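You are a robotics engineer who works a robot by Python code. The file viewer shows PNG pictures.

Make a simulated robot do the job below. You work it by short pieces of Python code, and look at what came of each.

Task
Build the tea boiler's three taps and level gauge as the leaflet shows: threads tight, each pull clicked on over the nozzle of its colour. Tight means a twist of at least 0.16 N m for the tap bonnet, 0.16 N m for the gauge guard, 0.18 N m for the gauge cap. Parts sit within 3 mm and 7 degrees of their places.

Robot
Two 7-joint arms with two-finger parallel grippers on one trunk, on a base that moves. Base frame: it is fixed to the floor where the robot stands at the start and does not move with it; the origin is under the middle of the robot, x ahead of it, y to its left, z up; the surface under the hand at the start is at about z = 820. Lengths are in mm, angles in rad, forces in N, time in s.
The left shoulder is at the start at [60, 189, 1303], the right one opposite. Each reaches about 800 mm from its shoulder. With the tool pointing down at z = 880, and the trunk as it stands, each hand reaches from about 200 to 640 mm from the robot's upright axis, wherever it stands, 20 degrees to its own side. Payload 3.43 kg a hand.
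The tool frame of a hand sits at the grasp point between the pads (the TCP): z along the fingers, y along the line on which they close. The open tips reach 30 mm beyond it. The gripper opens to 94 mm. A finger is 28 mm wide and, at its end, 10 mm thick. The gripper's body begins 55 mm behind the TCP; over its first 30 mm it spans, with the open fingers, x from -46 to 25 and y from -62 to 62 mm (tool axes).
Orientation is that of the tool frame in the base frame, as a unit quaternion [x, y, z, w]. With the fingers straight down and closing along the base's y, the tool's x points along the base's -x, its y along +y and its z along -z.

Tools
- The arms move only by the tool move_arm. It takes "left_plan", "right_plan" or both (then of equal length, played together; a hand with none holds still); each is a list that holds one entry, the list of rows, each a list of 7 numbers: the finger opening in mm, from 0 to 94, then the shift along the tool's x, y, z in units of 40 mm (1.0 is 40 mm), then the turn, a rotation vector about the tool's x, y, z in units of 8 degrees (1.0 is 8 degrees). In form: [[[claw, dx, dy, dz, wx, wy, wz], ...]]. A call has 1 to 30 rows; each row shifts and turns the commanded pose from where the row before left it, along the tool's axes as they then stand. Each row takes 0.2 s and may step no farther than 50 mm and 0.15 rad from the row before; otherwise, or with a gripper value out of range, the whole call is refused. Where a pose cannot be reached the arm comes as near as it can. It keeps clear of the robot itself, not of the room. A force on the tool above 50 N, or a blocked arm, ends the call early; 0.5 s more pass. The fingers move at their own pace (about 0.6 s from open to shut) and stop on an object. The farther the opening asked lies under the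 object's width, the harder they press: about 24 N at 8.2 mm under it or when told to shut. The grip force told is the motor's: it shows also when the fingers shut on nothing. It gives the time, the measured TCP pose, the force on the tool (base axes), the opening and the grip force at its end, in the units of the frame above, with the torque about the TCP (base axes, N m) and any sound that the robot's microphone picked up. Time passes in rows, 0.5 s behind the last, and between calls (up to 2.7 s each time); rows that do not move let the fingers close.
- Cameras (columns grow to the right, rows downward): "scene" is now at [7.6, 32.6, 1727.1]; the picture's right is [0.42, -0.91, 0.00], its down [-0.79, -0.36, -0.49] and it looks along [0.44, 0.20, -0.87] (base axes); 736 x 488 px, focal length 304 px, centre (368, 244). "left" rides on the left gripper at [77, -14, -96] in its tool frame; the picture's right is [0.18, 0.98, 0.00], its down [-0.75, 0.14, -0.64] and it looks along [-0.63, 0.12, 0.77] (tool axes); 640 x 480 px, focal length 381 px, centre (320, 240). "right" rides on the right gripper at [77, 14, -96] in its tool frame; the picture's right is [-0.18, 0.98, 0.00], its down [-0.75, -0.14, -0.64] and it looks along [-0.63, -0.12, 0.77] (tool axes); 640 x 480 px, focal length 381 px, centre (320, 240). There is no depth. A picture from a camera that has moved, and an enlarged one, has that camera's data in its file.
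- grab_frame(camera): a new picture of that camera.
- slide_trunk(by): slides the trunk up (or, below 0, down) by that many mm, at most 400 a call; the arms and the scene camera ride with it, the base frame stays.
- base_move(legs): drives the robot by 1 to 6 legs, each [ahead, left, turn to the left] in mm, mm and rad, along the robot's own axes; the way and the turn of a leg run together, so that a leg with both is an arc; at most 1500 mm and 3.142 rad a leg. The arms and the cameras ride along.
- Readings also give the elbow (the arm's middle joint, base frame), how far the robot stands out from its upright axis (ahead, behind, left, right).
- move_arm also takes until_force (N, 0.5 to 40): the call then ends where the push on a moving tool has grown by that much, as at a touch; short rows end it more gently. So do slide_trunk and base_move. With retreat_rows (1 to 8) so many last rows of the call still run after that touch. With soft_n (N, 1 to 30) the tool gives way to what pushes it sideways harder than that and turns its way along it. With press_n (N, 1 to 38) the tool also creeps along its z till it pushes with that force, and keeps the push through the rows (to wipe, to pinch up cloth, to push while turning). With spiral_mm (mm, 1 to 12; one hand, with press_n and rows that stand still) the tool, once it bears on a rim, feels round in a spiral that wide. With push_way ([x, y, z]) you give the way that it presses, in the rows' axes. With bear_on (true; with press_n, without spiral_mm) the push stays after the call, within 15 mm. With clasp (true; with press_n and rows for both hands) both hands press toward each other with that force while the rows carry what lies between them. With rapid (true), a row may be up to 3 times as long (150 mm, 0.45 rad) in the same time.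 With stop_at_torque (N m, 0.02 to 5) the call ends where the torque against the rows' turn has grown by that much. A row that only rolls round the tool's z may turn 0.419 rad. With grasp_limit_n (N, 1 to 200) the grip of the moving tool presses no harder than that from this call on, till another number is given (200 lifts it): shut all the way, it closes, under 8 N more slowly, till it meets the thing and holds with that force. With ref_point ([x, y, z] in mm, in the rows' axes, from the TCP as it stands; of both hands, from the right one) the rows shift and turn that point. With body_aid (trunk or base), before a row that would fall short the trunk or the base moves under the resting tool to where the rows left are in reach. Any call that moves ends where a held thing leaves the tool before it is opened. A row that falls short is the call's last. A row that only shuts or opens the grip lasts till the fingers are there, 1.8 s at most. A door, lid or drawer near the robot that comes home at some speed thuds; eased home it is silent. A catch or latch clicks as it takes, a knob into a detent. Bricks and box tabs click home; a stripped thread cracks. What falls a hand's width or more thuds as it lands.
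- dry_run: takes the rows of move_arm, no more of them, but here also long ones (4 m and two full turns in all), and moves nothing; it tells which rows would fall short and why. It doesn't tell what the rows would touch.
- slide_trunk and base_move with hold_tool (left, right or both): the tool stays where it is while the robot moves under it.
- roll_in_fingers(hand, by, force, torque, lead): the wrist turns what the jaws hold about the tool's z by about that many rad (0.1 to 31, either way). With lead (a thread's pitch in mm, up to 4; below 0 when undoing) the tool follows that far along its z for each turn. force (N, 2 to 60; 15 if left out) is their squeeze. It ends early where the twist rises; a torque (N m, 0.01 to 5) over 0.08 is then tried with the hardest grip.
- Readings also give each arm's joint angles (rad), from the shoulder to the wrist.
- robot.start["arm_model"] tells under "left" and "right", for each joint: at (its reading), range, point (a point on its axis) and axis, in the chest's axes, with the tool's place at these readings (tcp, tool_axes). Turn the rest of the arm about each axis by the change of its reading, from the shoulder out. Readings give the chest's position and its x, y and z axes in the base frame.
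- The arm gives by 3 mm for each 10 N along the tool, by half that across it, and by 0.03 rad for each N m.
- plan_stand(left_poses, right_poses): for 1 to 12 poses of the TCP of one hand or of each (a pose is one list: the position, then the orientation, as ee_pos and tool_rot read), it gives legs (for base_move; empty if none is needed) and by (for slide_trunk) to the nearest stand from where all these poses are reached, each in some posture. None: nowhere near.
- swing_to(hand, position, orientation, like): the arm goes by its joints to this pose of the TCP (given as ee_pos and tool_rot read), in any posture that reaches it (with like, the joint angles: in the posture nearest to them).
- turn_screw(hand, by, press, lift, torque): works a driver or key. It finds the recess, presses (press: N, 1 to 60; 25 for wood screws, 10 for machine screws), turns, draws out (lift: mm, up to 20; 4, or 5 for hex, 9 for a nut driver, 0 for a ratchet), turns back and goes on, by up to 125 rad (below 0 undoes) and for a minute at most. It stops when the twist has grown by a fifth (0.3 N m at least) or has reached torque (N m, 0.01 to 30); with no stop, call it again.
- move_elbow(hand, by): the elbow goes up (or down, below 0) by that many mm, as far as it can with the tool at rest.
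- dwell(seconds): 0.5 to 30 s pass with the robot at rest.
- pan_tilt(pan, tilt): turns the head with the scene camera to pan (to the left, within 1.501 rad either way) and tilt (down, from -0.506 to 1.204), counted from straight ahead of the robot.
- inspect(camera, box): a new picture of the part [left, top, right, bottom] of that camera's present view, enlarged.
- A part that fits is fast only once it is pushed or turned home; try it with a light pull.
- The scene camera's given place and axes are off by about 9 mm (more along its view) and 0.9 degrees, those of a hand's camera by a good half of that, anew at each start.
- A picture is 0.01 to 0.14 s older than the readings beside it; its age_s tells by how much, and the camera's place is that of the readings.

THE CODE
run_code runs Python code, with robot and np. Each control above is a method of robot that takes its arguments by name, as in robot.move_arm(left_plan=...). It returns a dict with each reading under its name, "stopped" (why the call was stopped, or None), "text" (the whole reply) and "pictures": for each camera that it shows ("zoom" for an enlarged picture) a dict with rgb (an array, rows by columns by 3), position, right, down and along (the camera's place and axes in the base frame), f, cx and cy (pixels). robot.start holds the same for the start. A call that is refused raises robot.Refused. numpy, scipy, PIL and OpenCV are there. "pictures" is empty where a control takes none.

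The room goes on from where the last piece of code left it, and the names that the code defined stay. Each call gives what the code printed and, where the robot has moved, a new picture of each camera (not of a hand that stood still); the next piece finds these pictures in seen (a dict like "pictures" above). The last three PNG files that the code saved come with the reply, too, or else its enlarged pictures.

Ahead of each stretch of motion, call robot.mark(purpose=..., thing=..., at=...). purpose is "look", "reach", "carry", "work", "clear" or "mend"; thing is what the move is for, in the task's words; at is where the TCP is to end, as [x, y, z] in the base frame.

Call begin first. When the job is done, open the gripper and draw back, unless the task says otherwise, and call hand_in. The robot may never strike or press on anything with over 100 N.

Request:
begin()

```text
The code runs in /workdir/runs/start0.
t: 0.0
left_ee_pos: [325.1, 472.5, 1114.5]
left_tool_rot: [0.0, 1.0, -0.001, -0.001]
left_wrist_force: [0.6, -0.7, 0.4]
left_moment: [0.02, -0.02, 0.01]
left_grip_width: 94.1
left_gripper_force: 0.1
left_joint angles: [0.82, 0.239, 0.775, 1.457, 0.0, 0.668, -0.82]
left_elbow: [191.6, 327.1, 1511.6]
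right_ee_pos: [349.9, 29.4, 1110.9]
right_tool_rot: [0.001, 1.0, -0.001, -0.001]
right_wrist_force: [-0.9, -0.6, 0.4]
right_moment: [0.0, -0.01, -0.01]
right_grip_width: 93.9
right_gripper_force: 0.0
right_joint angles: [-0.644, 0.525, 0.159, 1.99, 0.0, 0.466, 0.644]
right_elbow: [227.7, -66.0, 1538.3]
trunk travel left (down, up): [-875.0, 115.0]
robot x, y, heading: [5.0, 2.8, -0.002]
stands out: [404.0, 230.0, 535.0, 279.0]
chest position: [0.5, 2.9, 1303.1]
chest axes: [[1.0, 0.0, -0.0012], [0.0, 1.0, -0.0015], [0.0012, 0.0015, 1.0]]
head pan, tilt: [0.429, 1.059]
at 0 s; pictures: scene, right, left
```

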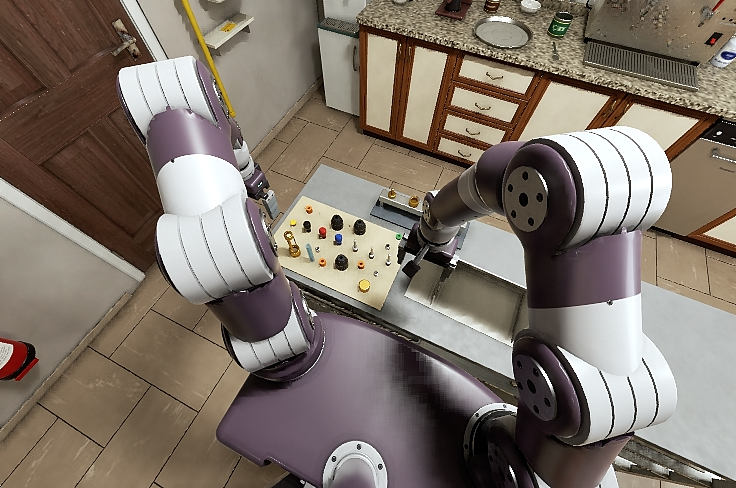

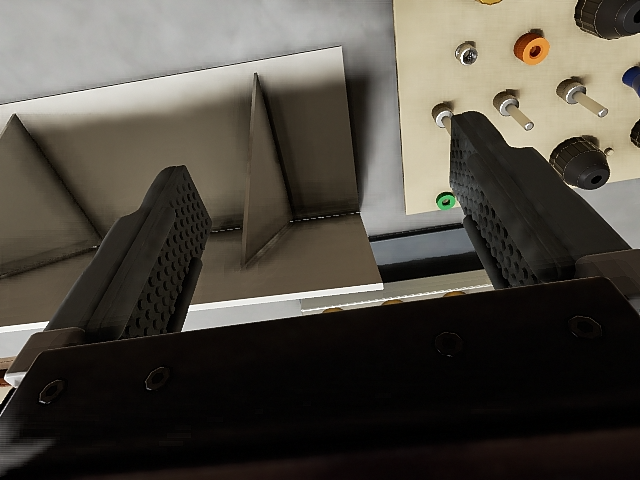

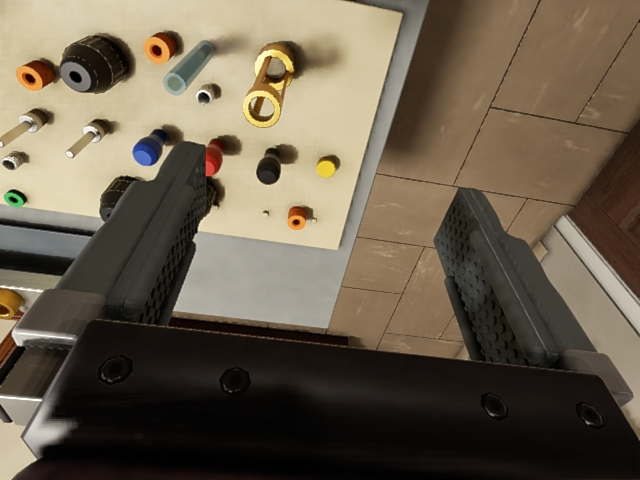

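```python
print(robot.start.keys())
print(robot.start['text'])
print(robot.start['arm_model'])
from PIL import Image
def save(p,name,scale=1):
    im=Image.fromarray(np.asarray(p['rgb']).astype(np.uint8))
    if scale!=1: im=im.resize((im.width*scale,im.height*scale),Image.LANCZOS)
    im.save(name)
r=robot.inspect(camera='scene',box=[265,185,425,315]);save(r['pictures']['zoom'],'a.png')
z=r['pictures']['zoom'];print({k:v for k,v in z.items() if k!='rgb'},z['rgb'].shape)
r=robot.inspect(camera='scene',box=[360,170,560,350]);save(r['pictures']['zoom'],'b.png')
```

```text
dict_keys(['stopped', 'text', 't', 'left_ee_pos', 'left_tool_rot', 'left_wrist_force', 'left_moment', 'left_grip_width', 'left_gripper_force', 'left_joint angles', 'left_elbow', 'right_ee_pos', 'right_tool_rot', 'right_wrist_force', 'right_moment', 'right_grip_width', 'right_gripper_force', 'right_joint angles', 'right_elbow', 'trunk travel left (down, up)', 'robot x, y, heading', 'stands out', 'chest position', 'chest axes', 'head pan, tilt', 'pictures', 'arm_model'])
t: 0.0
left_ee_pos: [325.1, 472.5, 1114.5]
left_tool_rot: [0.0, 1.0, -0.001, -0.001]
left_wrist_force: [0.6, -0.7, 0.4]
left_moment: [0.02, -0.02, 0.01]
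left_grip_width: 94.1
left_gripper_force: 0.1
left_joint angles: [0.82, 0.239, 0.775, 1.457, 0.0, 0.668, -0.82]
left_elbow: [191.6, 327.1, 1511.6]
right_ee_pos: [349.9, 29.4, 1110.9]
right_tool_rot: [0.001, 1.0, -0.001, -0.001]
right_wrist_force: [-0.9, -0.6, 0.4]
right_moment: [0.0, -0.01, -0.01]
right_grip_width: 93.9
right_gripper_force: 0.0
right_joint angles: [-0.644, 0.525, 0.159, 1.99, 0.0, 0.466, 0.644]
right_elbow: [227.7, -66.0, 1538.3]
trunk travel left (down, up): [-875.0, 115.0]
robot x, y, heading: [5.0, 2.8, -0.002]
stands out: [404.0, 230.0, 535.0, 279.0]
chest position: [0.5, 2.9, 1303.1]
chest axes: [[1.0, 0.0, -0.0012], [0.0, 1.0, -0.0015], [0.0012, 0.0015, 1.0]]
head pan, tilt: [0.429, 1.059]
{'left': {'at': [0.81978, 0.23894, 0.77528, 1.45787, -0.00052, 0.66898, -0.81943], 'range': [[-2.25147, 2.25147], [-0.31416, 2.70526], [-0.45379, 1.65806], [0.03491, 2.56563], [-2.86234, 2.86234], [-2.00713, 0.95993], [-3.00197, 3.00197]], 'point': [[58.6, 187.1, -99.3], [58.5, 186.9, 0.7], [83.9, 214.2, 155.1], [188.4, 326.0, 209.8], [243.6, 385.2, 163.6], [321.7, 468.9, 19.6], [321.8, 469.0, -50.4]], 'axis': [[-0.0012, -0.0015, 1.0], [-0.731, 0.6824, 0.0002], [-0.731, 0.6824, 0.0002], [-0.731, 0.6824, 0.0002], [-0.4243, -0.4548, 0.783], [-0.7308, 0.6826, 0.0004], [-0.0012, -0.002, 1.0]], 'slides': [False, False, False, False, False, False, False], 'tcp': [321.9, 469.3, -185.4], 'tool_axes': [[-1.0, 0.0001, -0.0012], [0.0001, 1.0, 0.002], [0.0012, 0.002, -1.0]]}, 'right': {'at': [-0.64385, 0.52622, 0.15882, 1.98933, 0.00052, 0.46688, 0.64333], 'range': [[-2.25147, 2.25147], [-0.31416, 2.70526], [-0.45379, 1.65806], [0.03491, 2.56563], [-2.86234, 2.86234], [-2.00713, 0.95993], [-3.00197, 3.00197]], 'point': [[58.6, -190.6, -99.8], [58.5, -190.7, 0.2], [122.1, -143.1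, 137.6], [223.8, -66.8, 238.8], [279.8, -24.7, 177.3], [346.3, 25.3, 13.3], [346.3, 25.4, -56.7]], 'axis': [[0.0012, 0.0015, -1.0], [-0.6003, 0.7998, 0.0005], [-0.6003, 0.7998, 0.0005], [-0.6003, 0.7998, 0.0005], [0.3613, 0.2717, -0.892], [-0.5999, 0.8001, 0.0007], [0.0014, 0.0019, -1.0]], 'slides': [False, False, False, False, False, False, False], 'tcp': [346.5, 25.6, -191.7], 'tool_axes': [[-1.0, -0.0001, -0.0014], [-0.0001, 1.0, 0.0019], [0.0014, 0.0019, -1.0]]}}
{'position': array([   7.6,   32.6, 1727.1]), 'right': array([ 4.167e-01, -9.091e-01,  9.000e-04]), 'down': array([-0.793 , -0.3639, -0.4885]), 'along': array([ 0.4444,  0.2029, -0.8726]), 'f': 1143.2, 'cx': 454.3, 'cy': 221.5, 'age_s': 0.026} (488, 736, 3)
at 0 s; pictures: a.png, b.png
```

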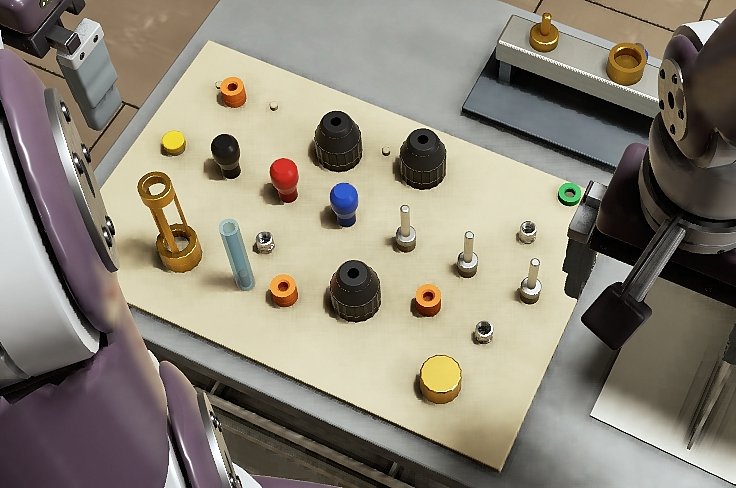

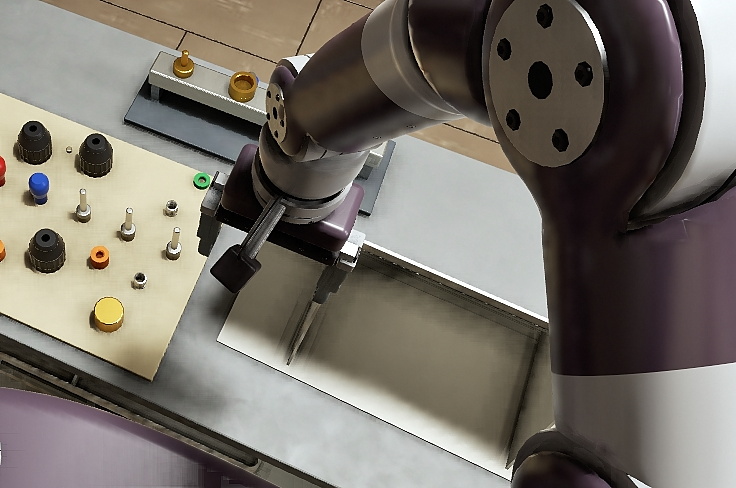

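```python
def rot180(p,name):
    Image.fromarray(np.asarray(p['rgb'])[::-1,::-1].astype(np.uint8)).save(name)
for c in ['scene','left','right']:
    p=robot.start['pictures'][c];print(c,{k:v for k,v in p.items() if k!='rgb'})
r=robot.inspect(camera='right',box=[0,20,420,340]);rot180(r['pictures']['zoom'],'a.png')
r=robot.inspect(camera='left',box=[0,0,200,150]);rot180(r['pictures']['zoom'],'b.png')
r=robot.inspect(camera='left',box=[150,20,400,250]);rot180(r['pictures']['zoom'],'c.png')
```

```text
scene {'position': array([   7.6,   32.6, 1727.1]), 'right': array([ 4.167e-01, -9.091e-01,  9.000e-04]), 'down': array([-0.793 , -0.3639, -0.4885]), 'along': array([ 0.4444,  0.2029, -0.8726]), 'f': 304.5, 'cx': 368.0, 'cy': 244.0, 'age_s': 0.026}
left {'position': array([ 247.4,  457.1, 1210.6]), 'right': array([-0.1833,  0.983 , -0.0015]), 'down': array([0.7541, 0.1416, 0.6413]), 'along': array([ 0.6307,  0.1165, -0.7672]), 'f': 380.6, 'cx': 320.0, 'cy': 240.0, 'age_s': 0.027}
right {'position': array([ 272.9,   43.9, 1205.6]), 'right': array([ 0.1837,  0.983 , -0.0014]), 'down': array([ 0.754 , -0.14  ,  0.6417]), 'along': array([ 0.6306, -0.1189, -0.7669]), 'f': 380.6, 'cx': 320.0, 'cy': 240.0, 'age_s': 0.038}
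at 0 s; pictures: a.png, b.png, c.png
```

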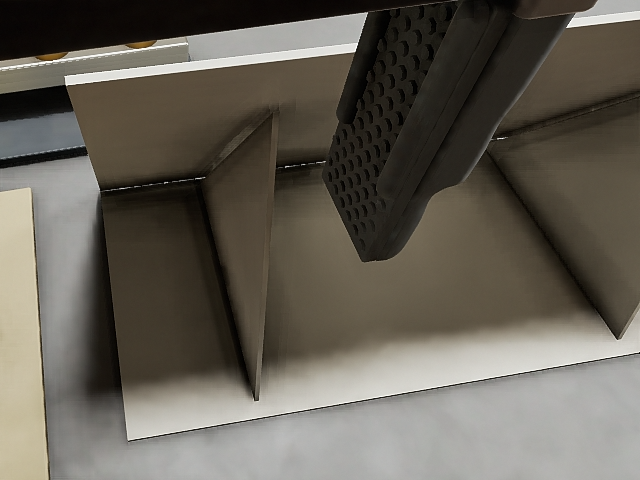

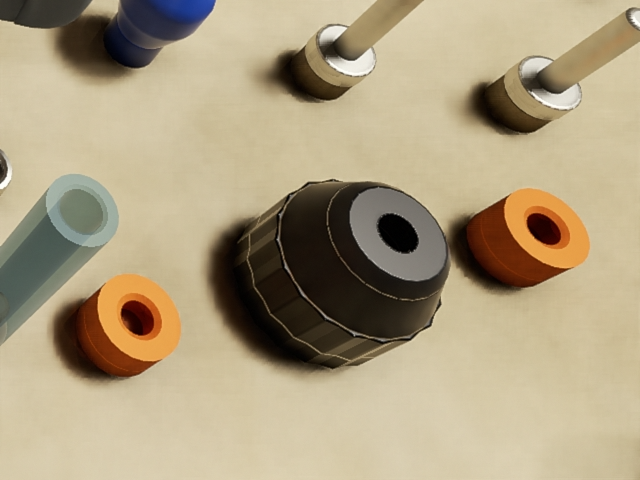

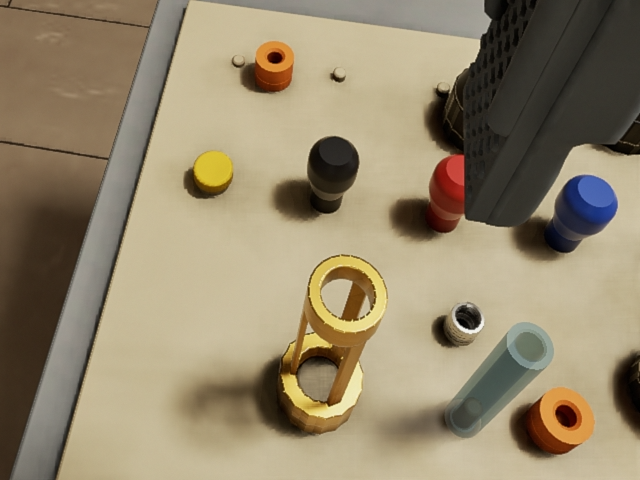

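```python
from scipy.spatial.transform import Rotation as Rot
np.set_printoptions(precision=1,suppress=True,linewidth=160)
def ray(p,u,v):
    d=np.array(p['along'])+np.array(p['right'])*(u-p['cx'])/p['f']+np.array(p['down'])*(v-p['cy'])/p['f']
    return np.array(p['position'],float),d/np.linalg.norm(d)
def onz(p,u,v,z):
    o,d=ray(p,u,v);return o+d*(z-o[2])/d[2]
def proj(p,X):
    d=np.array(X,float)-p['position'];w=d@p['along']
    return np.array([p['cx']+p['f']*(d@p['right'])/w,p['cy']+p['f']*(d@p['down'])/w])
def tri(*obs):
    A=np.zeros((3,3));b=np.zeros(3);rs=[]
    for p,u,v in obs:
        o,d=ray(p,u,v);M=np.eye(3)-np.outer(d,d);A+=M;b+=M@o;rs.append((o,M))
    X=np.linalg.solve(A,b);return X,[round(float(np.linalg.norm(M@(X-o))),1) for o,M in rs]
S0=robot.start['pictures']['scene'];L0=robot.start['pictures']['left'];R0=robot.start['pictures']['right']
for n,uv in dict(mat1=(303,196),mat2=(381,310),t1=(322,165),t2=(736,318),t3=(736,496),stand1=(404,295),fix1=(371,213),fix2=(466,248)).items(): print(n,onz(S0,*uv,820))
print('nozzle',onz(S0,392,194,870),onz(S0,413,202,870))
print(tri((L0,15,198),(R0,446,201)))
print(tri((L0,33,73),(R0,535,50)))
print(tri((L0,76,74),(S0,341.3,259.4)))
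print('stand',onz(R0,341,46,820),onz(R0,360,212,820))
r=robot.inspect(camera='scene',box=[365,180,445,240]);save(r['pictures']['zoom'],'a.png')
r=robot.inspect(camera='scene',box=[0,0,368,244]);save(r['pictures']['zoom'],'b.png')
r=robot.inspect(camera='scene',box=[368,0,736,244]);save(r['pictures']['zoom'],'c.png')
```

```text
mat1 [555.3 550.5 820. ]
mat2 [276.7 111.6 820. ]
t1 [721.6 561.1 820. ]
t2 [ 699.5 -869.   820. ]
t3 [ 215.  -818.4  820. ]
stand1 [350.6  65.4 820. ]
fix1 [591.  287.2 820. ]
fix2 [594.  -64.9 820. ]
nozzle [664.7 239.2 870. ] [662.7 159.  870. ]
(array([558. , 145.3, 827.9]), [5.4, 5.4])
(array([397.6, 214.9, 840.3]), [4.3, 4.3])
(array([364.8, 281.3, 886.4]), [11.7, 11.7])
stand [363.3  46.3 820. ] [554.4  41.4 820. ]
at 0 s; pictures: a.png, b.png, c.png
```

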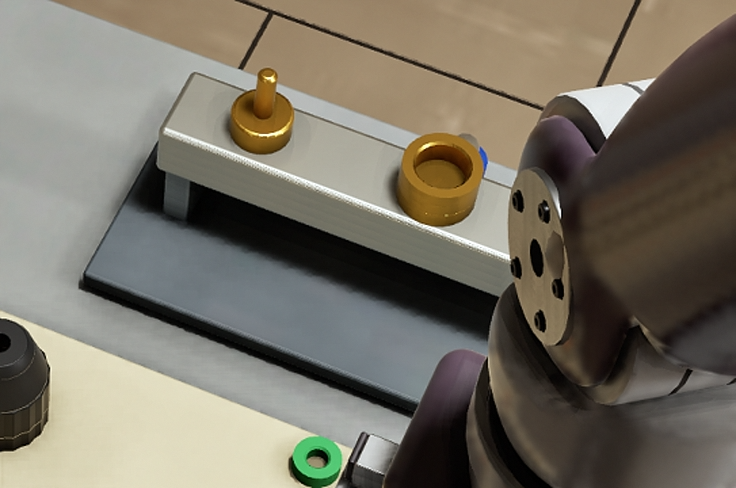

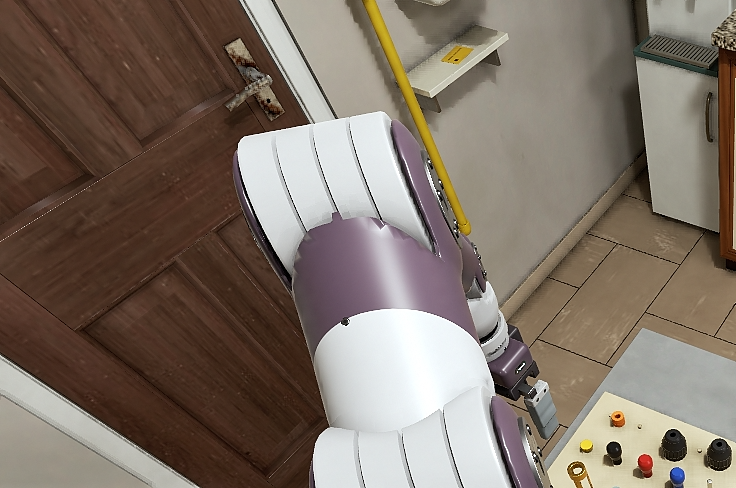

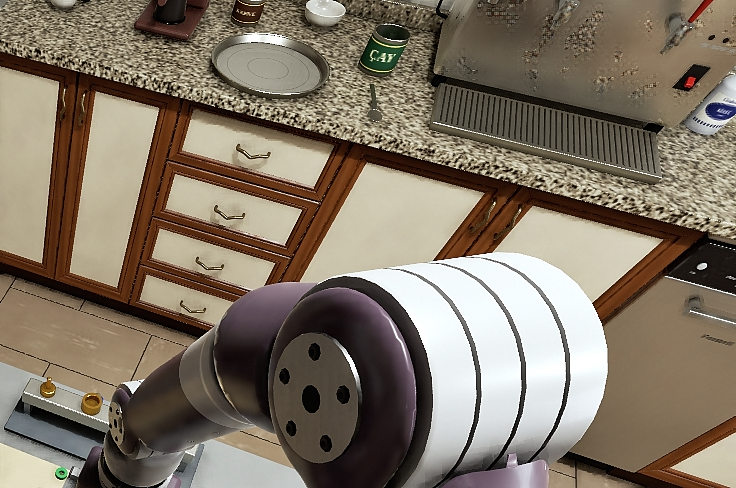

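```python
r=robot.inspect(camera='scene',box=[390,230,550,350]);Z=r['pictures']['zoom'];save(Z,'a.png')
print({k:v for k,v in Z.items() if k!='rgb'})
print(tri((R0,341,46),(S0,404,295)))
for z in [820,850,900,950,1000]:
    X=onz(R0,341,46,z);print(z,X,proj(S0,X), '| top',onz(R0,383,285,z),proj(Z,onz(R0,383,285,z)),'| corner',onz(R0,360,212,z))
r=robot.inspect(camera='right',box=[260,180,500,340]);rot180(r['pictures']['zoom'],'b.png')
```

```text
{'position': array([   7.6,   32.6, 1727.1]), 'right': array([ 0.4, -0.9,  0. ]), 'down': array([-0.8, -0.4, -0.5]), 'along': array([ 0.4,  0.2, -0.9]), 'f': 1238.5, 'cx': -46.8, 'cy': 56.9, 'age_s': 0.026}
(array([374.1,  57. , 763.9]), [10.6, 10.6])
820 [363.3  46.3 820. ] [411.2 293.9] | top [691.4  59.1 820. ] [245.7 -65.4] | corner [554.4  41.4 820. ]
850 [356.2  46.1 850. ] [411.6 292.5] | top [658.8  57.9 850. ] [242.5 -56.6] | corner [532.5  41.6 850. ]
900 [344.5  45.8 900. ] [412.5 290. ] | top [604.5  56.  900. ] [236.4 -40.3] | corner [496.   41.9 900. ]
950 [332.8  45.5 950. ] [413.4 287.2] | top [550.3  54.  950. ] [229.4 -21.6] | corner [459.5  42.2 950. ]
1000 [ 321.1   45.2 1000. ] [414.5 284. ] | top [ 496.   52. 1000.] [221.4   0.2] | corner [ 423.    42.6 1000. ]
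at 0 s; pictures: a.png, b.png
```

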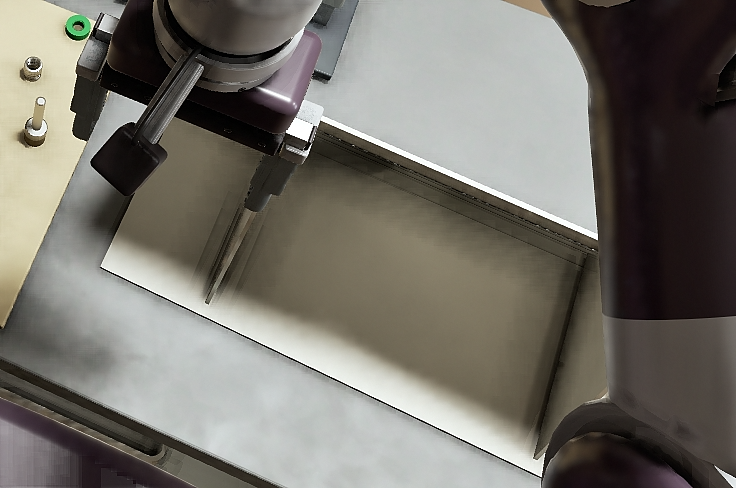

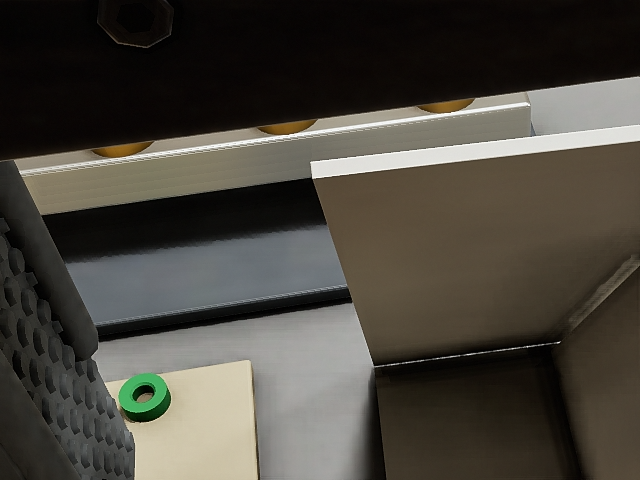

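```python
for n,uv in dict(cab_l=(360,133),cab_m=(440,160),cab_r=(736,245),cooler=(325,106),cooler2=(358,117),wall1=(322,85),wall2=(255,157),door_l=(143,272),wall3=(0,440)).items(): print(n,onz(S0,*uv,0))
print('near edge',onz(Z,0,360,820),onz(Z,250,487,820))
for z in [950,1000,1050]: print(z,onz(Z,330,125,z),onz(Z,595,248,z))
q=[0,1,0,0]
for pos in [[660,240,900],[660,160,900],[660,160,980],[660,0,900],[660,80,960]]:
    print(pos,robot.plan_stand(left_poses=[pos+q]))
    print(pos,robot.plan_stand(right_poses=[pos+q]))
r=robot.inspect(camera='scene',box=[240,240,500,420]);save(r['pictures']['zoom'],'a.png')
r=robot.inspect(camera='scene',box=[560,370,736,488]);save(r['pictures']['zoom'],'b.png')
```

```text
cab_l [1804.3  926.4    0. ]
cab_m [1791.   239.4   -0. ]
cab_r [ 1877.7 -1741.7     0. ]
cooler [1982.9 1348.3    0. ]
cooler2 [1973.7 1025.5    0. ]
wall1 [2232.1 1515.3    0. ]
wall2 [1223.6 1549.8    0. ]
door_l [ 127.2 1614.9    0. ]
wall3 [-820.4 1584.1    0. ]
near edge [250.9 105.3 820. ] [241.7 -90.4 820. ]
950 [463.5 -48.4 950. ] [ 448.8 -233.4  950. ]
1000 [ 434.2  -43.2 1000. ] [ 420.4 -216.3 1000. ]
1050 [ 404.9  -38.  1050. ] [ 392.  -199.2 1050. ]
[660, 240, 900] {'stopped': None, 'text': 'legs: [[0.0, 225.0, 0.0], [0.0, 0.0, -1.571]]\nby: -200.0', 'legs': [[0.0, 225.0, 0.0], [0.0, 0.0, -1.571]], 'by': -200.0, 'pictures': {}}
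[660, 240, 900] {'stopped': None, 'text': 'legs: [[0.0, 150.0, 0.0], [0.0, 0.0, 1.571]]\nby: -200.0', 'legs': [[0.0, 150.0, 0.0], [0.0, 0.0, 1.571]], 'by': -200.0, 'pictures': {}}
[660, 160, 900] {'stopped': None, 'text': 'legs: [[0.0, 150.0, 0.0], [0.0, 0.0, -1.571]]\nby: -200.0', 'legs': [[0.0, 150.0, 0.0], [0.0, 0.0, -1.571]], 'by': -200.0, 'pictures': {}}
[660, 160, 900] {'stopped': None, 'text': 'legs: [[0.0, 0.0, 1.571]]\nby: -200.0', 'legs': [[0.0, 0.0, 1.571]], 'by': -200.0, 'pictures': {}}
[660, 160, 980] {'stopped': None, 'text': 'legs: [[0.0, 150.0, 0.0], [0.0, 0.0, -1.571]]\nby: -100.0', 'legs': [[0.0, 150.0, 0.0], [0.0, 0.0, -1.571]], 'by': -100.0, 'pictures': {}}
[660, 160, 980] {'stopped': None, 'text': 'legs: [[0.0, 0.0, 1.571]]\nby: -100.0', 'legs': [[0.0, 0.0, 1.571]], 'by': -100.0, 'pictures': {}}
[660, 0, 900] {'stopped': None, 'text': 'legs: [[0.0, 0.0, -1.571]]\nby: -200.0', 'legs': [[0.0, 0.0, -1.571]], 'by': -200.0, 'pictures': {}}
[660, 0, 900] {'stopped': None, 'text': 'legs: [[0.0, 0.0, 1.571]]\nby: -200.0', 'legs': [[0.0, 0.0, 1.571]], 'by': -200.0, 'pictures': {}}
[660, 80, 960] {'stopped': None, 'text': 'legs: [[0.0, 75.0, 0.0], [0.0, 0.0, -1.571]]\nby: -100.0', 'legs': [[0.0, 75.0, 0.0], [0.0, 0.0, -1.571]], 'by': -100.0, 'pictures': {}}
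[660, 80, 960] {'stopped': None, 'text': 'legs: [[0.0, 0.0, 1.571]]\nby: -100.0', 'legs': [[0.0, 0.0, 1.571]], 'by': -100.0, 'pictures': {}}
at 0 s; pictures: scene, a.png, b.png
```

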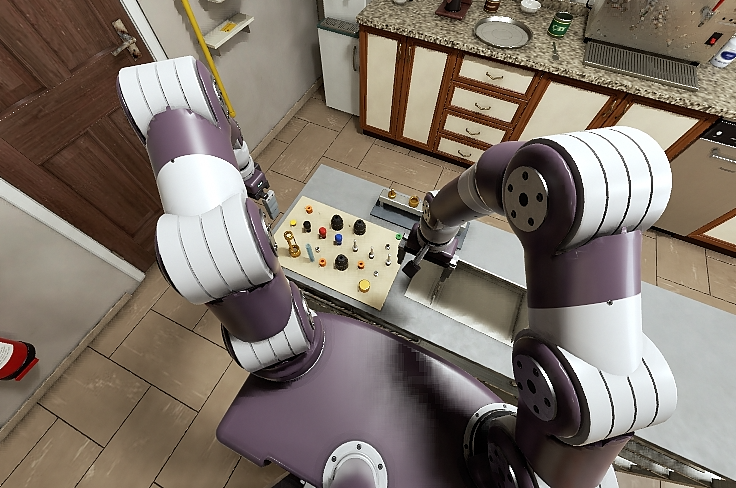

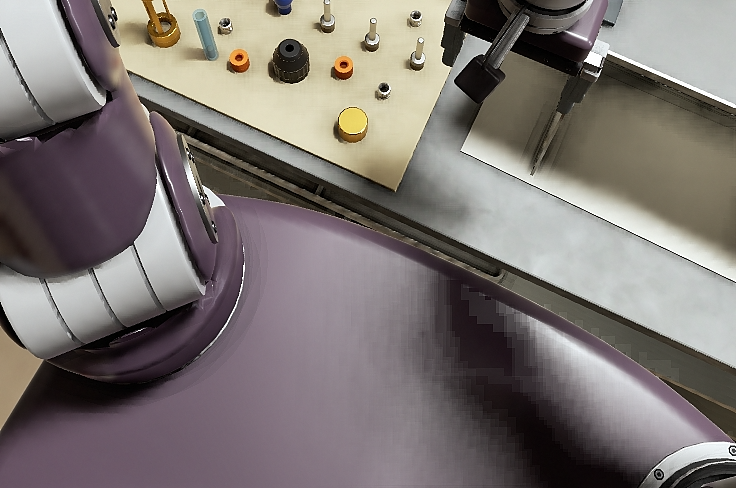

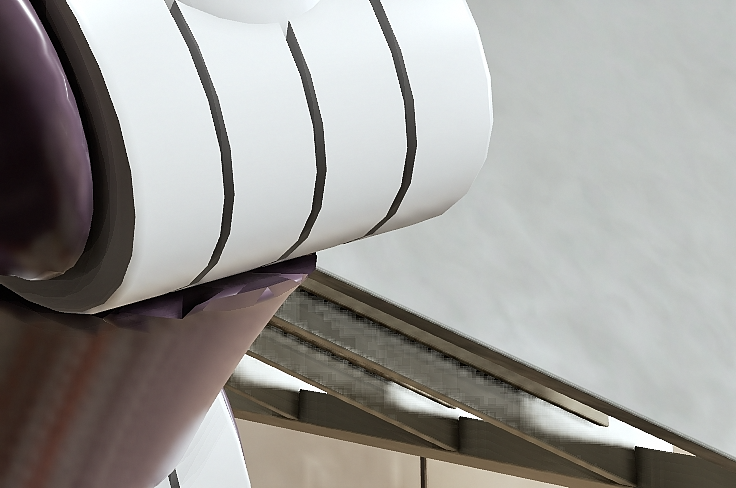

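```python
robot.mark(purpose='reach',thing='front of the tea boiler and leaflet',at=[749,590,1111])
r=robot.base_move(legs=[[-135,557,0],[0,597,-1.569],[0,470,0]])
print(r['text'])
```

```text
t: 10.0
left_ee_pos: [1190.7, 603.9, 1114.1]
left_tool_rot: [0.706, 0.708, 0.0, 0.0]
left_wrist_force: [-0.1, 0.1, 0.7]
left_moment: [-0.02, 0.0, -0.03]
left_grip_width: 94.1
left_gripper_force: 0.0
left_joint angles: [0.819, 0.239, 0.775, 1.457, -0.002, 0.67, -0.819]
left_elbow: [1047.5, 737.3, 1512.6]
right_ee_pos: [747.7, 578.2, 1109.5]
right_tool_rot: [0.707, 0.708, 0.0, 0.0]
right_wrist_force: [0.9, 0.4, 0.4]
right_moment: [0.03, 0.03, 0.04]
right_grip_width: 93.9
right_gripper_force: 0.0
right_joint angles: [-0.642, 0.525, 0.159, 1.99, 0.0, 0.468, 0.642]
right_elbow: [653.4, 701.3, 1540.2]
trunk travel left (down, up): [-875.0, 115.0]
robot x, y, heading: [718.6, 926.1, -1.566]
stands out: [404.0, 259.0, 533.0, 280.0]
chest position: [720.6, 926.5, 1303.0]
chest axes: [[0.0025, -1.0, -0.0011], [1.0, 0.0025, -0.0002], [0.0002, -0.0011, 1.0]]
head pan, tilt: [0.429, 1.059]
cut short: leg 2
at 10 s; pictures: scene, right, left
```

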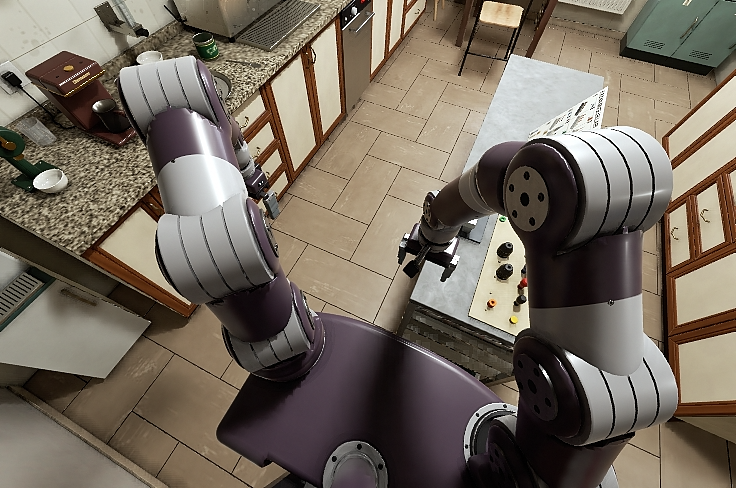

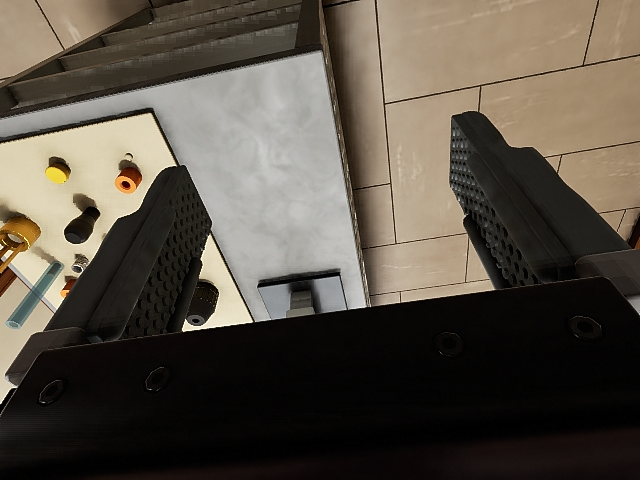

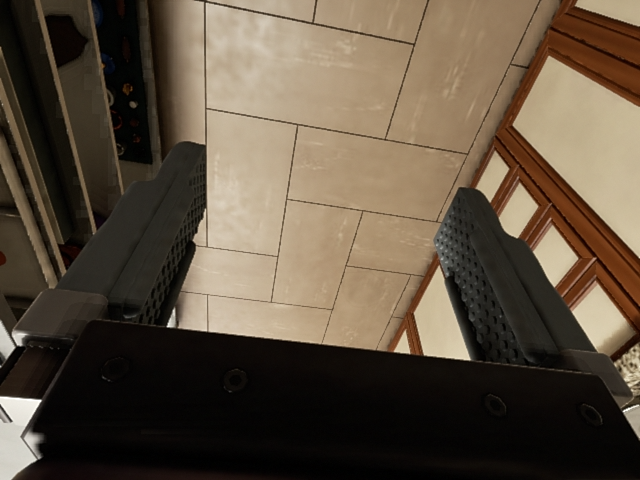

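```python
S1=seen['scene'];L1=seen['left'];R1=seen['right']
print('corner',onz(S1,411,300,820),onz(R1,322,50,820),onz(S1,511,56,820),onz(S1,603,77,820),onz(R1,370,305,820))
print('leaflet top corner far',[ (z,onz(S1,607,88,z)) for z in (1000,1050,1100)])
for z in (1000,1030,1060): print(onz(R0,383,285,z))
print('floor',onz(L1,207,3,0),onz(L1,163,160,0),onz(L1,165,10,0))
r=robot.inspect(camera='scene',box=[490,70,640,170]);save(r['pictures']['zoom'],'a.png')
r=robot.inspect(camera='left',box=[0,0,320,240]);rot180(r['pictures']['zoom'],'b.png')
r=robot.inspect(camera='right',box=[0,100,240,340]);Z=r['pictures']['zoom'];save(Z,'c.png');ZR1=Z
```

```text
corner [759.3 583.2 820. ] [745.4 564.6 820. ] [ 756.7 -876.   820. ] [ 306.8 -883.5  820. ] [754.1 195.  820. ]
leaflet top corner far [(1000, array([ 375.5, -457.5, 1000. ])), (1050, array([ 401.2, -362.8, 1050. ])), (1100, array([ 427., -268., 1100.]))]
[ 496.   52. 1000.]
[ 463.5   50.8 1030. ]
[ 430.9   49.6 1060. ]
floor [904.6 458.    0. ] [751.4 -54.1   0. ] [790.8 419.7   0. ]
at 10 s; pictures: a.png, b.png, c.png
```

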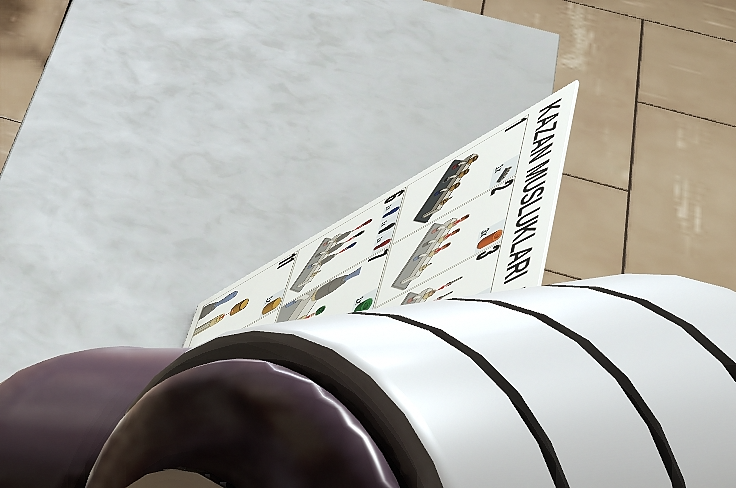

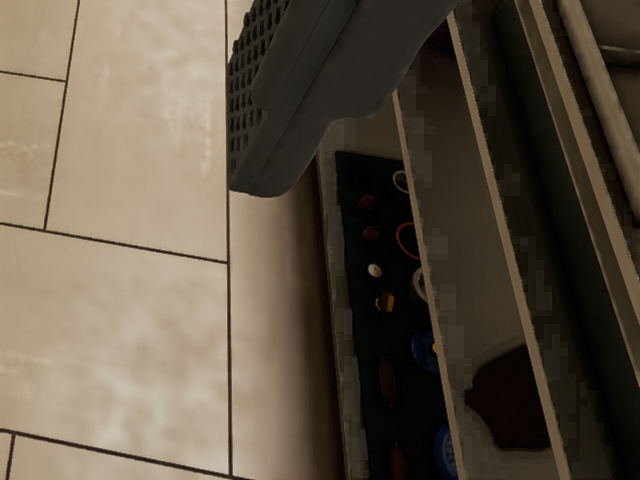

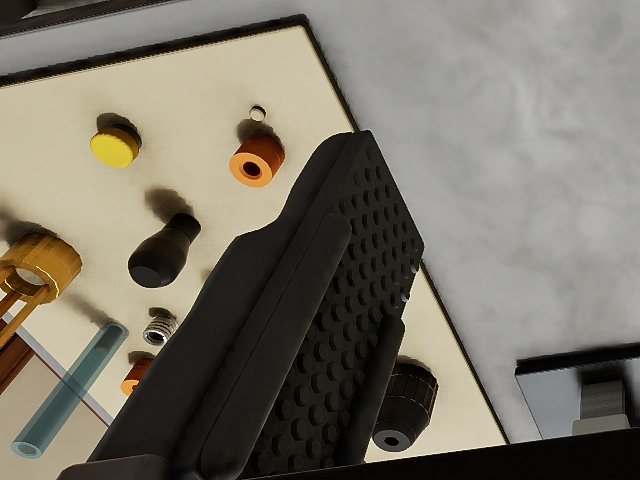

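```python
Z0=dict(S0);Z0.update(f=1143.2,cx=454.3,cy=221.5)
px=dict(cup1=(233,98),yel=(174,146),blk=(229,172),red=(287,196),blu=(346,220),bonA=(338,155),bonB=(423,172),bonC=(356,303),stem1=(405,244),stem2=(467,270),stem3=(529,296),spr1=(265,246),spr2=(527,237),spr3=(484,337),cup2=(284,297),cup3=(428,306),green=(569,197),guard=(180,256),tube=(245,284),cap=(440,387))
rough={k:onz(Z0,*v,825) for k,v in px.items()}
print('L0 guard',onz(L0,277,57,825),'tube',onz(L0,207,47,825),'cup3',onz(L0,40,73,825),'yel',onz(L0,328,164,825),'R0 green',onz(R0,446,201,828),'R0 cup3',onz(R0,529,45,825),'R1 yel',onz(R1,58,170,825))
for k,v in rough.items(): print(k,v)
def reach2d(h):
    best=0
    for s in np.linspace(2.182,3.3,60):
        dz=h-277*np.cos(s)
        if abs(dz)<318: best=max(best,277*np.sin(s)+np.sqrt(318**2-dz**2))
    return best
for h in range(-350,100,50): print(h,round(reach2d(h)))
```

```text
L0 guard [351.  434.6 825. ] tube [354.3 369.8 825. ] cup3 [407.4 210.9 825. ] yel [452.5 504.  825. ] R0 green [551.3 144.  828. ] R0 cup3 [392.7 214.9 825. ] R1 yel [428.9 496.7 825. ]
cup1 [502.  492.7 825. ]
yel [431.1 515.4 825. ]
blk [427.7 454.  825. ]
red [427.4 392.7 825. ]
blu [427.6 332.1 825. ]
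bonA [486.4 370.8 825. ]
bonB [502.7 290.6 825. ]
bonC [357.5 286.2 825. ]
stem1 [427.7 272.8 825. ]
stem2 [427.1 211.7 825. ]
stem3 [426.5 152.1 825. ]
spr1 [373.7 385.6 825. ]
spr2 [479.8 176.4 825. ]
spr3 [374.6 172.1 825. ]
cup2 [336.5 345.9 825. ]
cup3 [381.1 228.1 825. ]
green [534.2 157.6 825. ]
guard [333.3 449.4 825. ]
tube [333.3 383.1 825. ]
cap [317.8 187.1 825. ]
-350 481
-300 512
-250 532
-200 542
-150 545
-100 539
-50 526
0 502
50 467
at 10 s; pictures: none, as the robot has not moved
```

```python
print('plate',onz(R1,258,283,826),onz(R1,341,271,826))
for z in (860,870,880,890): print(z,[onz(R0,*uv,z) for uv in [(453,294),(392,302),(332,311)]])
state={}
def upd(r):
    for k,v in r.items():
        if k not in('pictures','text'): state[k]=v
    return r
upd(robot.dwell(seconds=0.5)) if False else None
state.update({'right_ee_pos':[747.7,578.2,1109.5],'right_tool_rot':[0.707,0.708,0,0],'left_ee_pos':[1190.7,603.9,1114.1],'left_tool_rot':[0.706,0.708,0,0],'robot x, y, heading':[718.6,926.1,-1.566]})
def Rdown(yaw):
    # yaw: direction (floor frame) in which the hand camera looks; the camera sits on the opposite side
    return Rot.from_euler('z',yaw)*Rot.from_quat([0,1,0,0])
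def row(p0,R0_,p1,R1_,claw):
    d=R0_.inv().apply(np.array(p1,float)-p0)/40
    w=(R0_.inv()*R1_).as_rotvec()/np.radians(8)
    return [float(claw)]+[float(x) for x in d]+[float(x) for x in w]
def test_rel(hand,stand,pts,yaw=None):
    bx,by,bh=state['robot x, y, heading'];out=[]
    p0=np.array(state[hand+'_ee_pos']);Rc=Rot.from_quat(state[hand+'_tool_rot'])
    for P in pts:
        v=Rot.from_euler('z',bh-stand[2]).apply([P[0]-stand[0],P[1]-stand[1],0])+[bx,by,P[2]]
        Rt=Rdown((np.pi if yaw is None else yaw)-stand[2]+bh)
        t=robot.dry_run(**{hand+'_plan':[[row(p0,Rc,v,Rt,40)]]})['text']
        print(P,t.replace('\n',' | '))
test_rel('right',(1010,200,np.radians(215)),[[675,225,900],[675,225,1060],[675,-15,900],[330,175,840],[345,435,880],[510,480,850]])
```

```text
plate [600.3 279.2 826. ] [721.4 281.6 826. ]
860 [array([682.6, 148.5, 860. ]), array([684.,  67., 860.]), array([687.8, -17. , 860. ])]
870 [array([670.7, 145.5, 870. ]), array([672.1,  66.3, 870. ]), array([675.8, -15.2, 870. ])]
880 [array([658.9, 142.5, 880. ]), array([660.2,  65.6, 880. ]), array([663.8, -13.5, 880. ])]
890 [array([647. , 139.4, 890. ]), array([648.3,  65. , 890. ]), array([651.8, -11.7, 890. ])]
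[675, 225, 900] every row is in reach
[675, 225, 1060] every row is in reach
[675, -15, 900] every row is in reach
[330, 175, 840] right hand would fall short: row 1 (row 1: joint 6 at its end (1 is at the shoulder); short by 10.0 mm and 0.017 rad; the last pose is in reach with the trunk moved by -50.0 mm; with body_aid the robot looks for a place from which the rows are in reach)
[345, 435, 880] every row is in reach
[510, 480, 850] every row is in reach
at 10 s; pictures: scene
```

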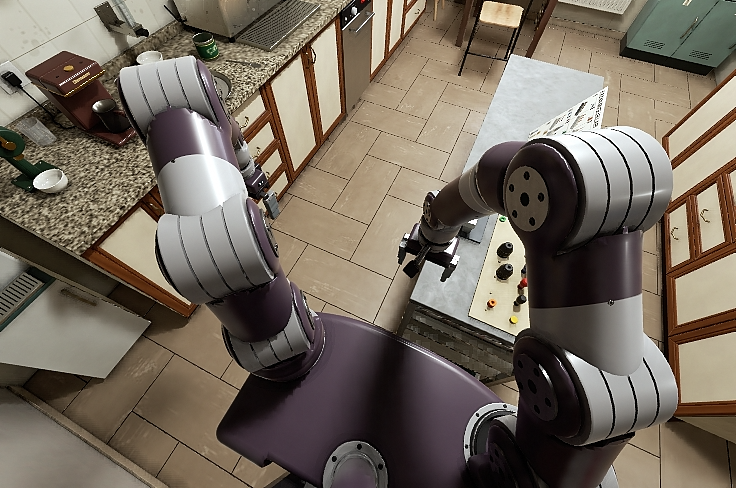

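```python
q=list(Rdown(np.pi).as_quat())
pts=[[665,225,900],[665,225,1050],[665,-15,900],[665,-15,1000],[330,175,845],[345,435,880],[510,480,850]]
res=robot.plan_stand(right_poses=[p+q for p in pts]);print(res['text'])
res=robot.plan_stand(right_poses=[p+q for p in pts[:4]]);print(res['text'])
for st in [(1020,200,np.radians(225)),(1020,230,np.radians(235))]:
    print(st);test_rel('right',st,pts)
```

```text
legs: [[525.0, 300.0, 0.0]]
by: -200.0
legs: [[450.0, 300.0, 0.0]]
by: -100.0
(1020, 200, np.float64(3.9269908169872414))
[665, 225, 900] every row is in reach
[665, 225, 1050] every row is in reach
[665, -15, 900] every row is in reach
[665, -15, 1000] every row is in reach
[330, 175, 845] every row is in reach
[345, 435, 880] every row is in reach
[510, 480, 850] every row is in reach
(1020, 230, np.float64(4.101523742186674))
[665, 225, 900] every row is in reach
[665, 225, 1050] right hand would fall short: row 1 (row 1: the arm would meet the robot's body; short by 26.0 mm and 0.07 rad; the last pose is in reach with the trunk moved by -50.0 mm; with body_aid the robot looks for a place from which the rows are in reach)
[665, -15, 900] every row is in reach
[665, -15, 1000] every row is in reach
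[330, 175, 845] every row is in reach
[345, 435, 880] every row is in reach
[510, 480, 850] right hand would fall short: row 1 (row 1: the arm would meet the robot's body; short by 443.0 mm and 0.611 rad; another posture of the arm reaches the last pose; with body_aid the robot looks for a place from which the rows are in reach)
at 10 s; pictures: scene
```

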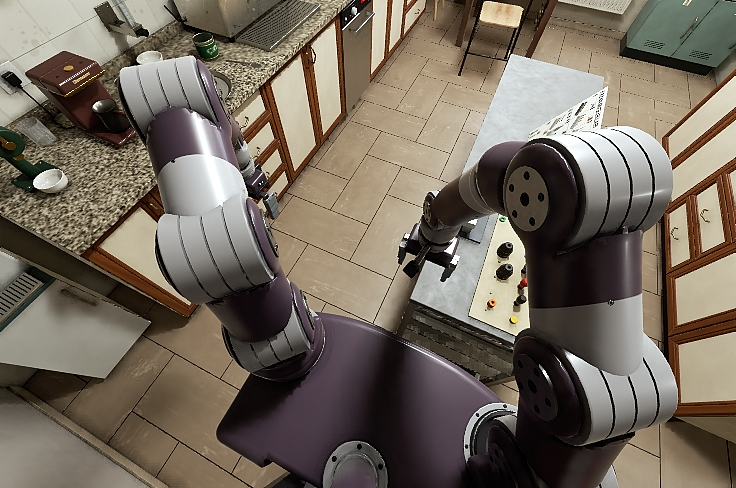

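```python
robot.mark(purpose='reach',thing='front of the tea boiler and leaflet',at=[1051,60,1110])
r=upd(robot.base_move(legs=[[25,345,0],[490,-44,-0.005]]))
print(r['text'])
robot.mark(purpose='look',thing='leaflet',at=[1051,60,1110])
r=upd(robot.pan_tilt(pan=-0.85,tilt=0.85))
```

```text
t: 15.4
left_ee_pos: [1495.3, 91.8, 1115.7]
left_tool_rot: [0.704, 0.71, 0.001, -0.002]
left_wrist_force: [-0.1, 0.6, 0.3]
left_moment: [-0.03, 0.05, 0.0]
left_grip_width: 94.1
left_gripper_force: 0.1
left_joint angles: [0.819, 0.243, 0.773, 1.456, -0.002, 0.672, -0.819]
left_elbow: [1348.7, 226.1, 1510.5]
right_ee_pos: [1052.1, 65.5, 1108.9]
right_tool_rot: [0.705, 0.71, 0.001, -0.001]
right_wrist_force: [-0.2, -0.3, 0.4]
right_moment: [0.0, -0.03, -0.02]
right_grip_width: 93.9
right_gripper_force: 0.0
right_joint angles: [-0.642, 0.527, 0.159, 1.988, 0.0, 0.469, 0.642]
right_elbow: [956.2, 189.1, 1542.6]
trunk travel left (down, up): [-875.0, 115.0]
robot x, y, heading: [1019.8, 416.3, -1.564]
stands out: [405.0, 265.0, 535.0, 279.0]
chest position: [1022.8, 412.1, 1301.1]
chest axes: [[0.0071, -1.0, -0.002], [1.0, 0.0071, -0.0016], [0.0016, -0.002, 1.0]]
head pan, tilt: [0.429, 1.059]
at 17 s; pictures: scene, right, left
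```

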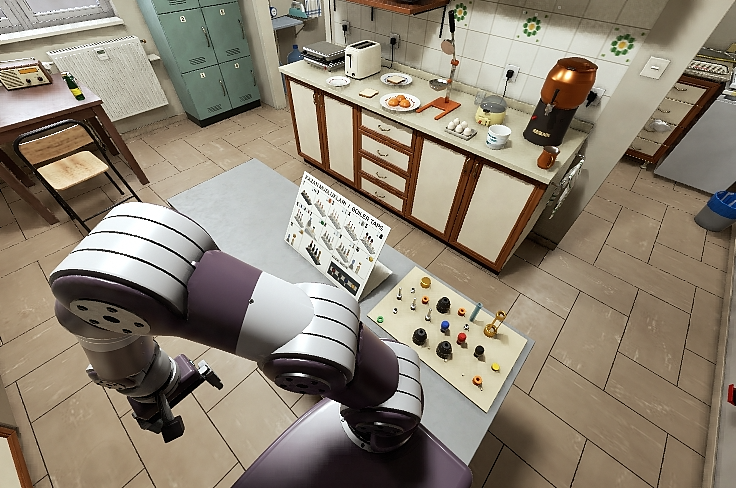

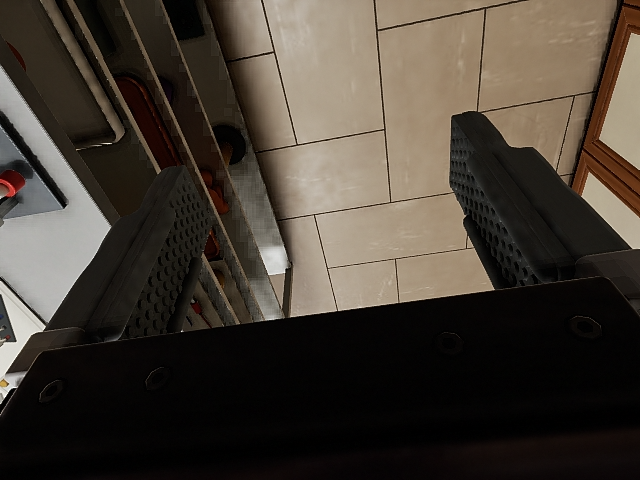

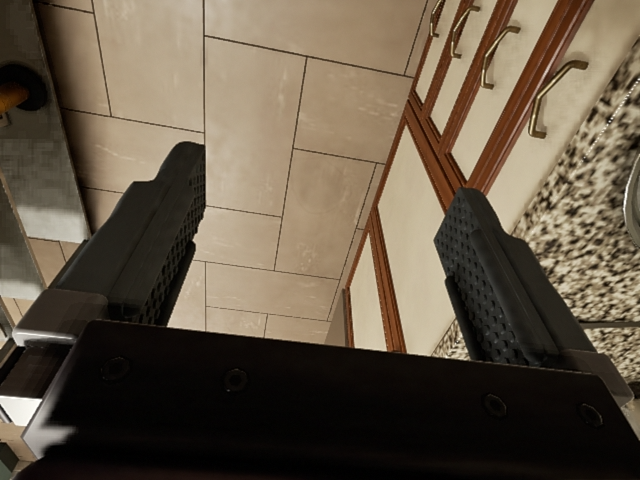

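```python
import cv2
S2=seen['scene']
def mosaic(cam,base,box,scale=6):
    # stitch enlarged tiles into one picture of the given box of the camera's view
    W=base['rgb'].shape[1];H=base['rgb'].shape[0]
    tw,th=W/scale,H/scale
    ow,oh=int((box[2]-box[0])*scale),int((box[3]-box[1])*scale)
    out=np.zeros((oh,ow,3),np.float32);wt=np.zeros((oh,ow,1),np.float32)
    nx=max(1,int(np.ceil((box[2]-box[0]-tw)/(tw-6)))+1);ny=max(1,int(np.ceil((box[3]-box[1]-th)/(th-6)))+1)
    xs=np.linspace(box[0],max(box[0],box[2]-tw),nx);ys=np.linspace(box[1],max(box[1],box[3]-th),ny)
    F=base['f']*scale;CX=(base['cx']-box[0])*scale;CY=(base['cy']-box[1])*scale
    for x in xs:
        for y in ys:
            x=min(x,W-tw);y=min(y,H-th)
            z=robot.inspect(camera=cam,box=[float(x),float(y),float(x+tw),float(y+th)])['pictures']['zoom']
            s=F/z['f'];M=np.array([[s,0,CX-s*z['cx']+0.5*s-0.5],[0,s,CY-s*z['cy']+0.5*s-0.5]])
            im=cv2.warpAffine(np.asarray(z['rgb'],np.float32),M,(ow,oh),flags=cv2.INTER_LINEAR,borderMode=cv2.BORDER_REPLICATE)
            m=cv2.warpAffine(np.ones(z['rgb'].shape[:2],np.float32),M,(ow,oh),flags=cv2.INTER_NEAREST)[...,None]
            out+=im*m;wt+=m
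    p={k:v for k,v in z.items() if k!='rgb'};p.update(f=F,cx=CX,cy=CY,rgb=(out/np.maximum(wt,1e-6)).clip(0,255).astype(np.uint8))
    return p
LF=mosaic('scene',S2,[275,160,400,310])
save(LF,'a.png')
src=(np.array([[305.5,171],[390.5,229],[358.5,301],[284,240]])-[275,160])*6
dst=np.array([[0,0],[1500,0],[1500,1000],[0,1000]])
Hm=cv2.getPerspectiveTransform(src.astype(np.float32),dst.astype(np.float32))
leaf=cv2.warpPerspective(LF['rgb'],Hm,(1500,1000),flags=cv2.INTER_CUBIC)
Image.fromarray(leaf).save('b.png')
```

```text
at 17 s; pictures: a.png, b.png
```

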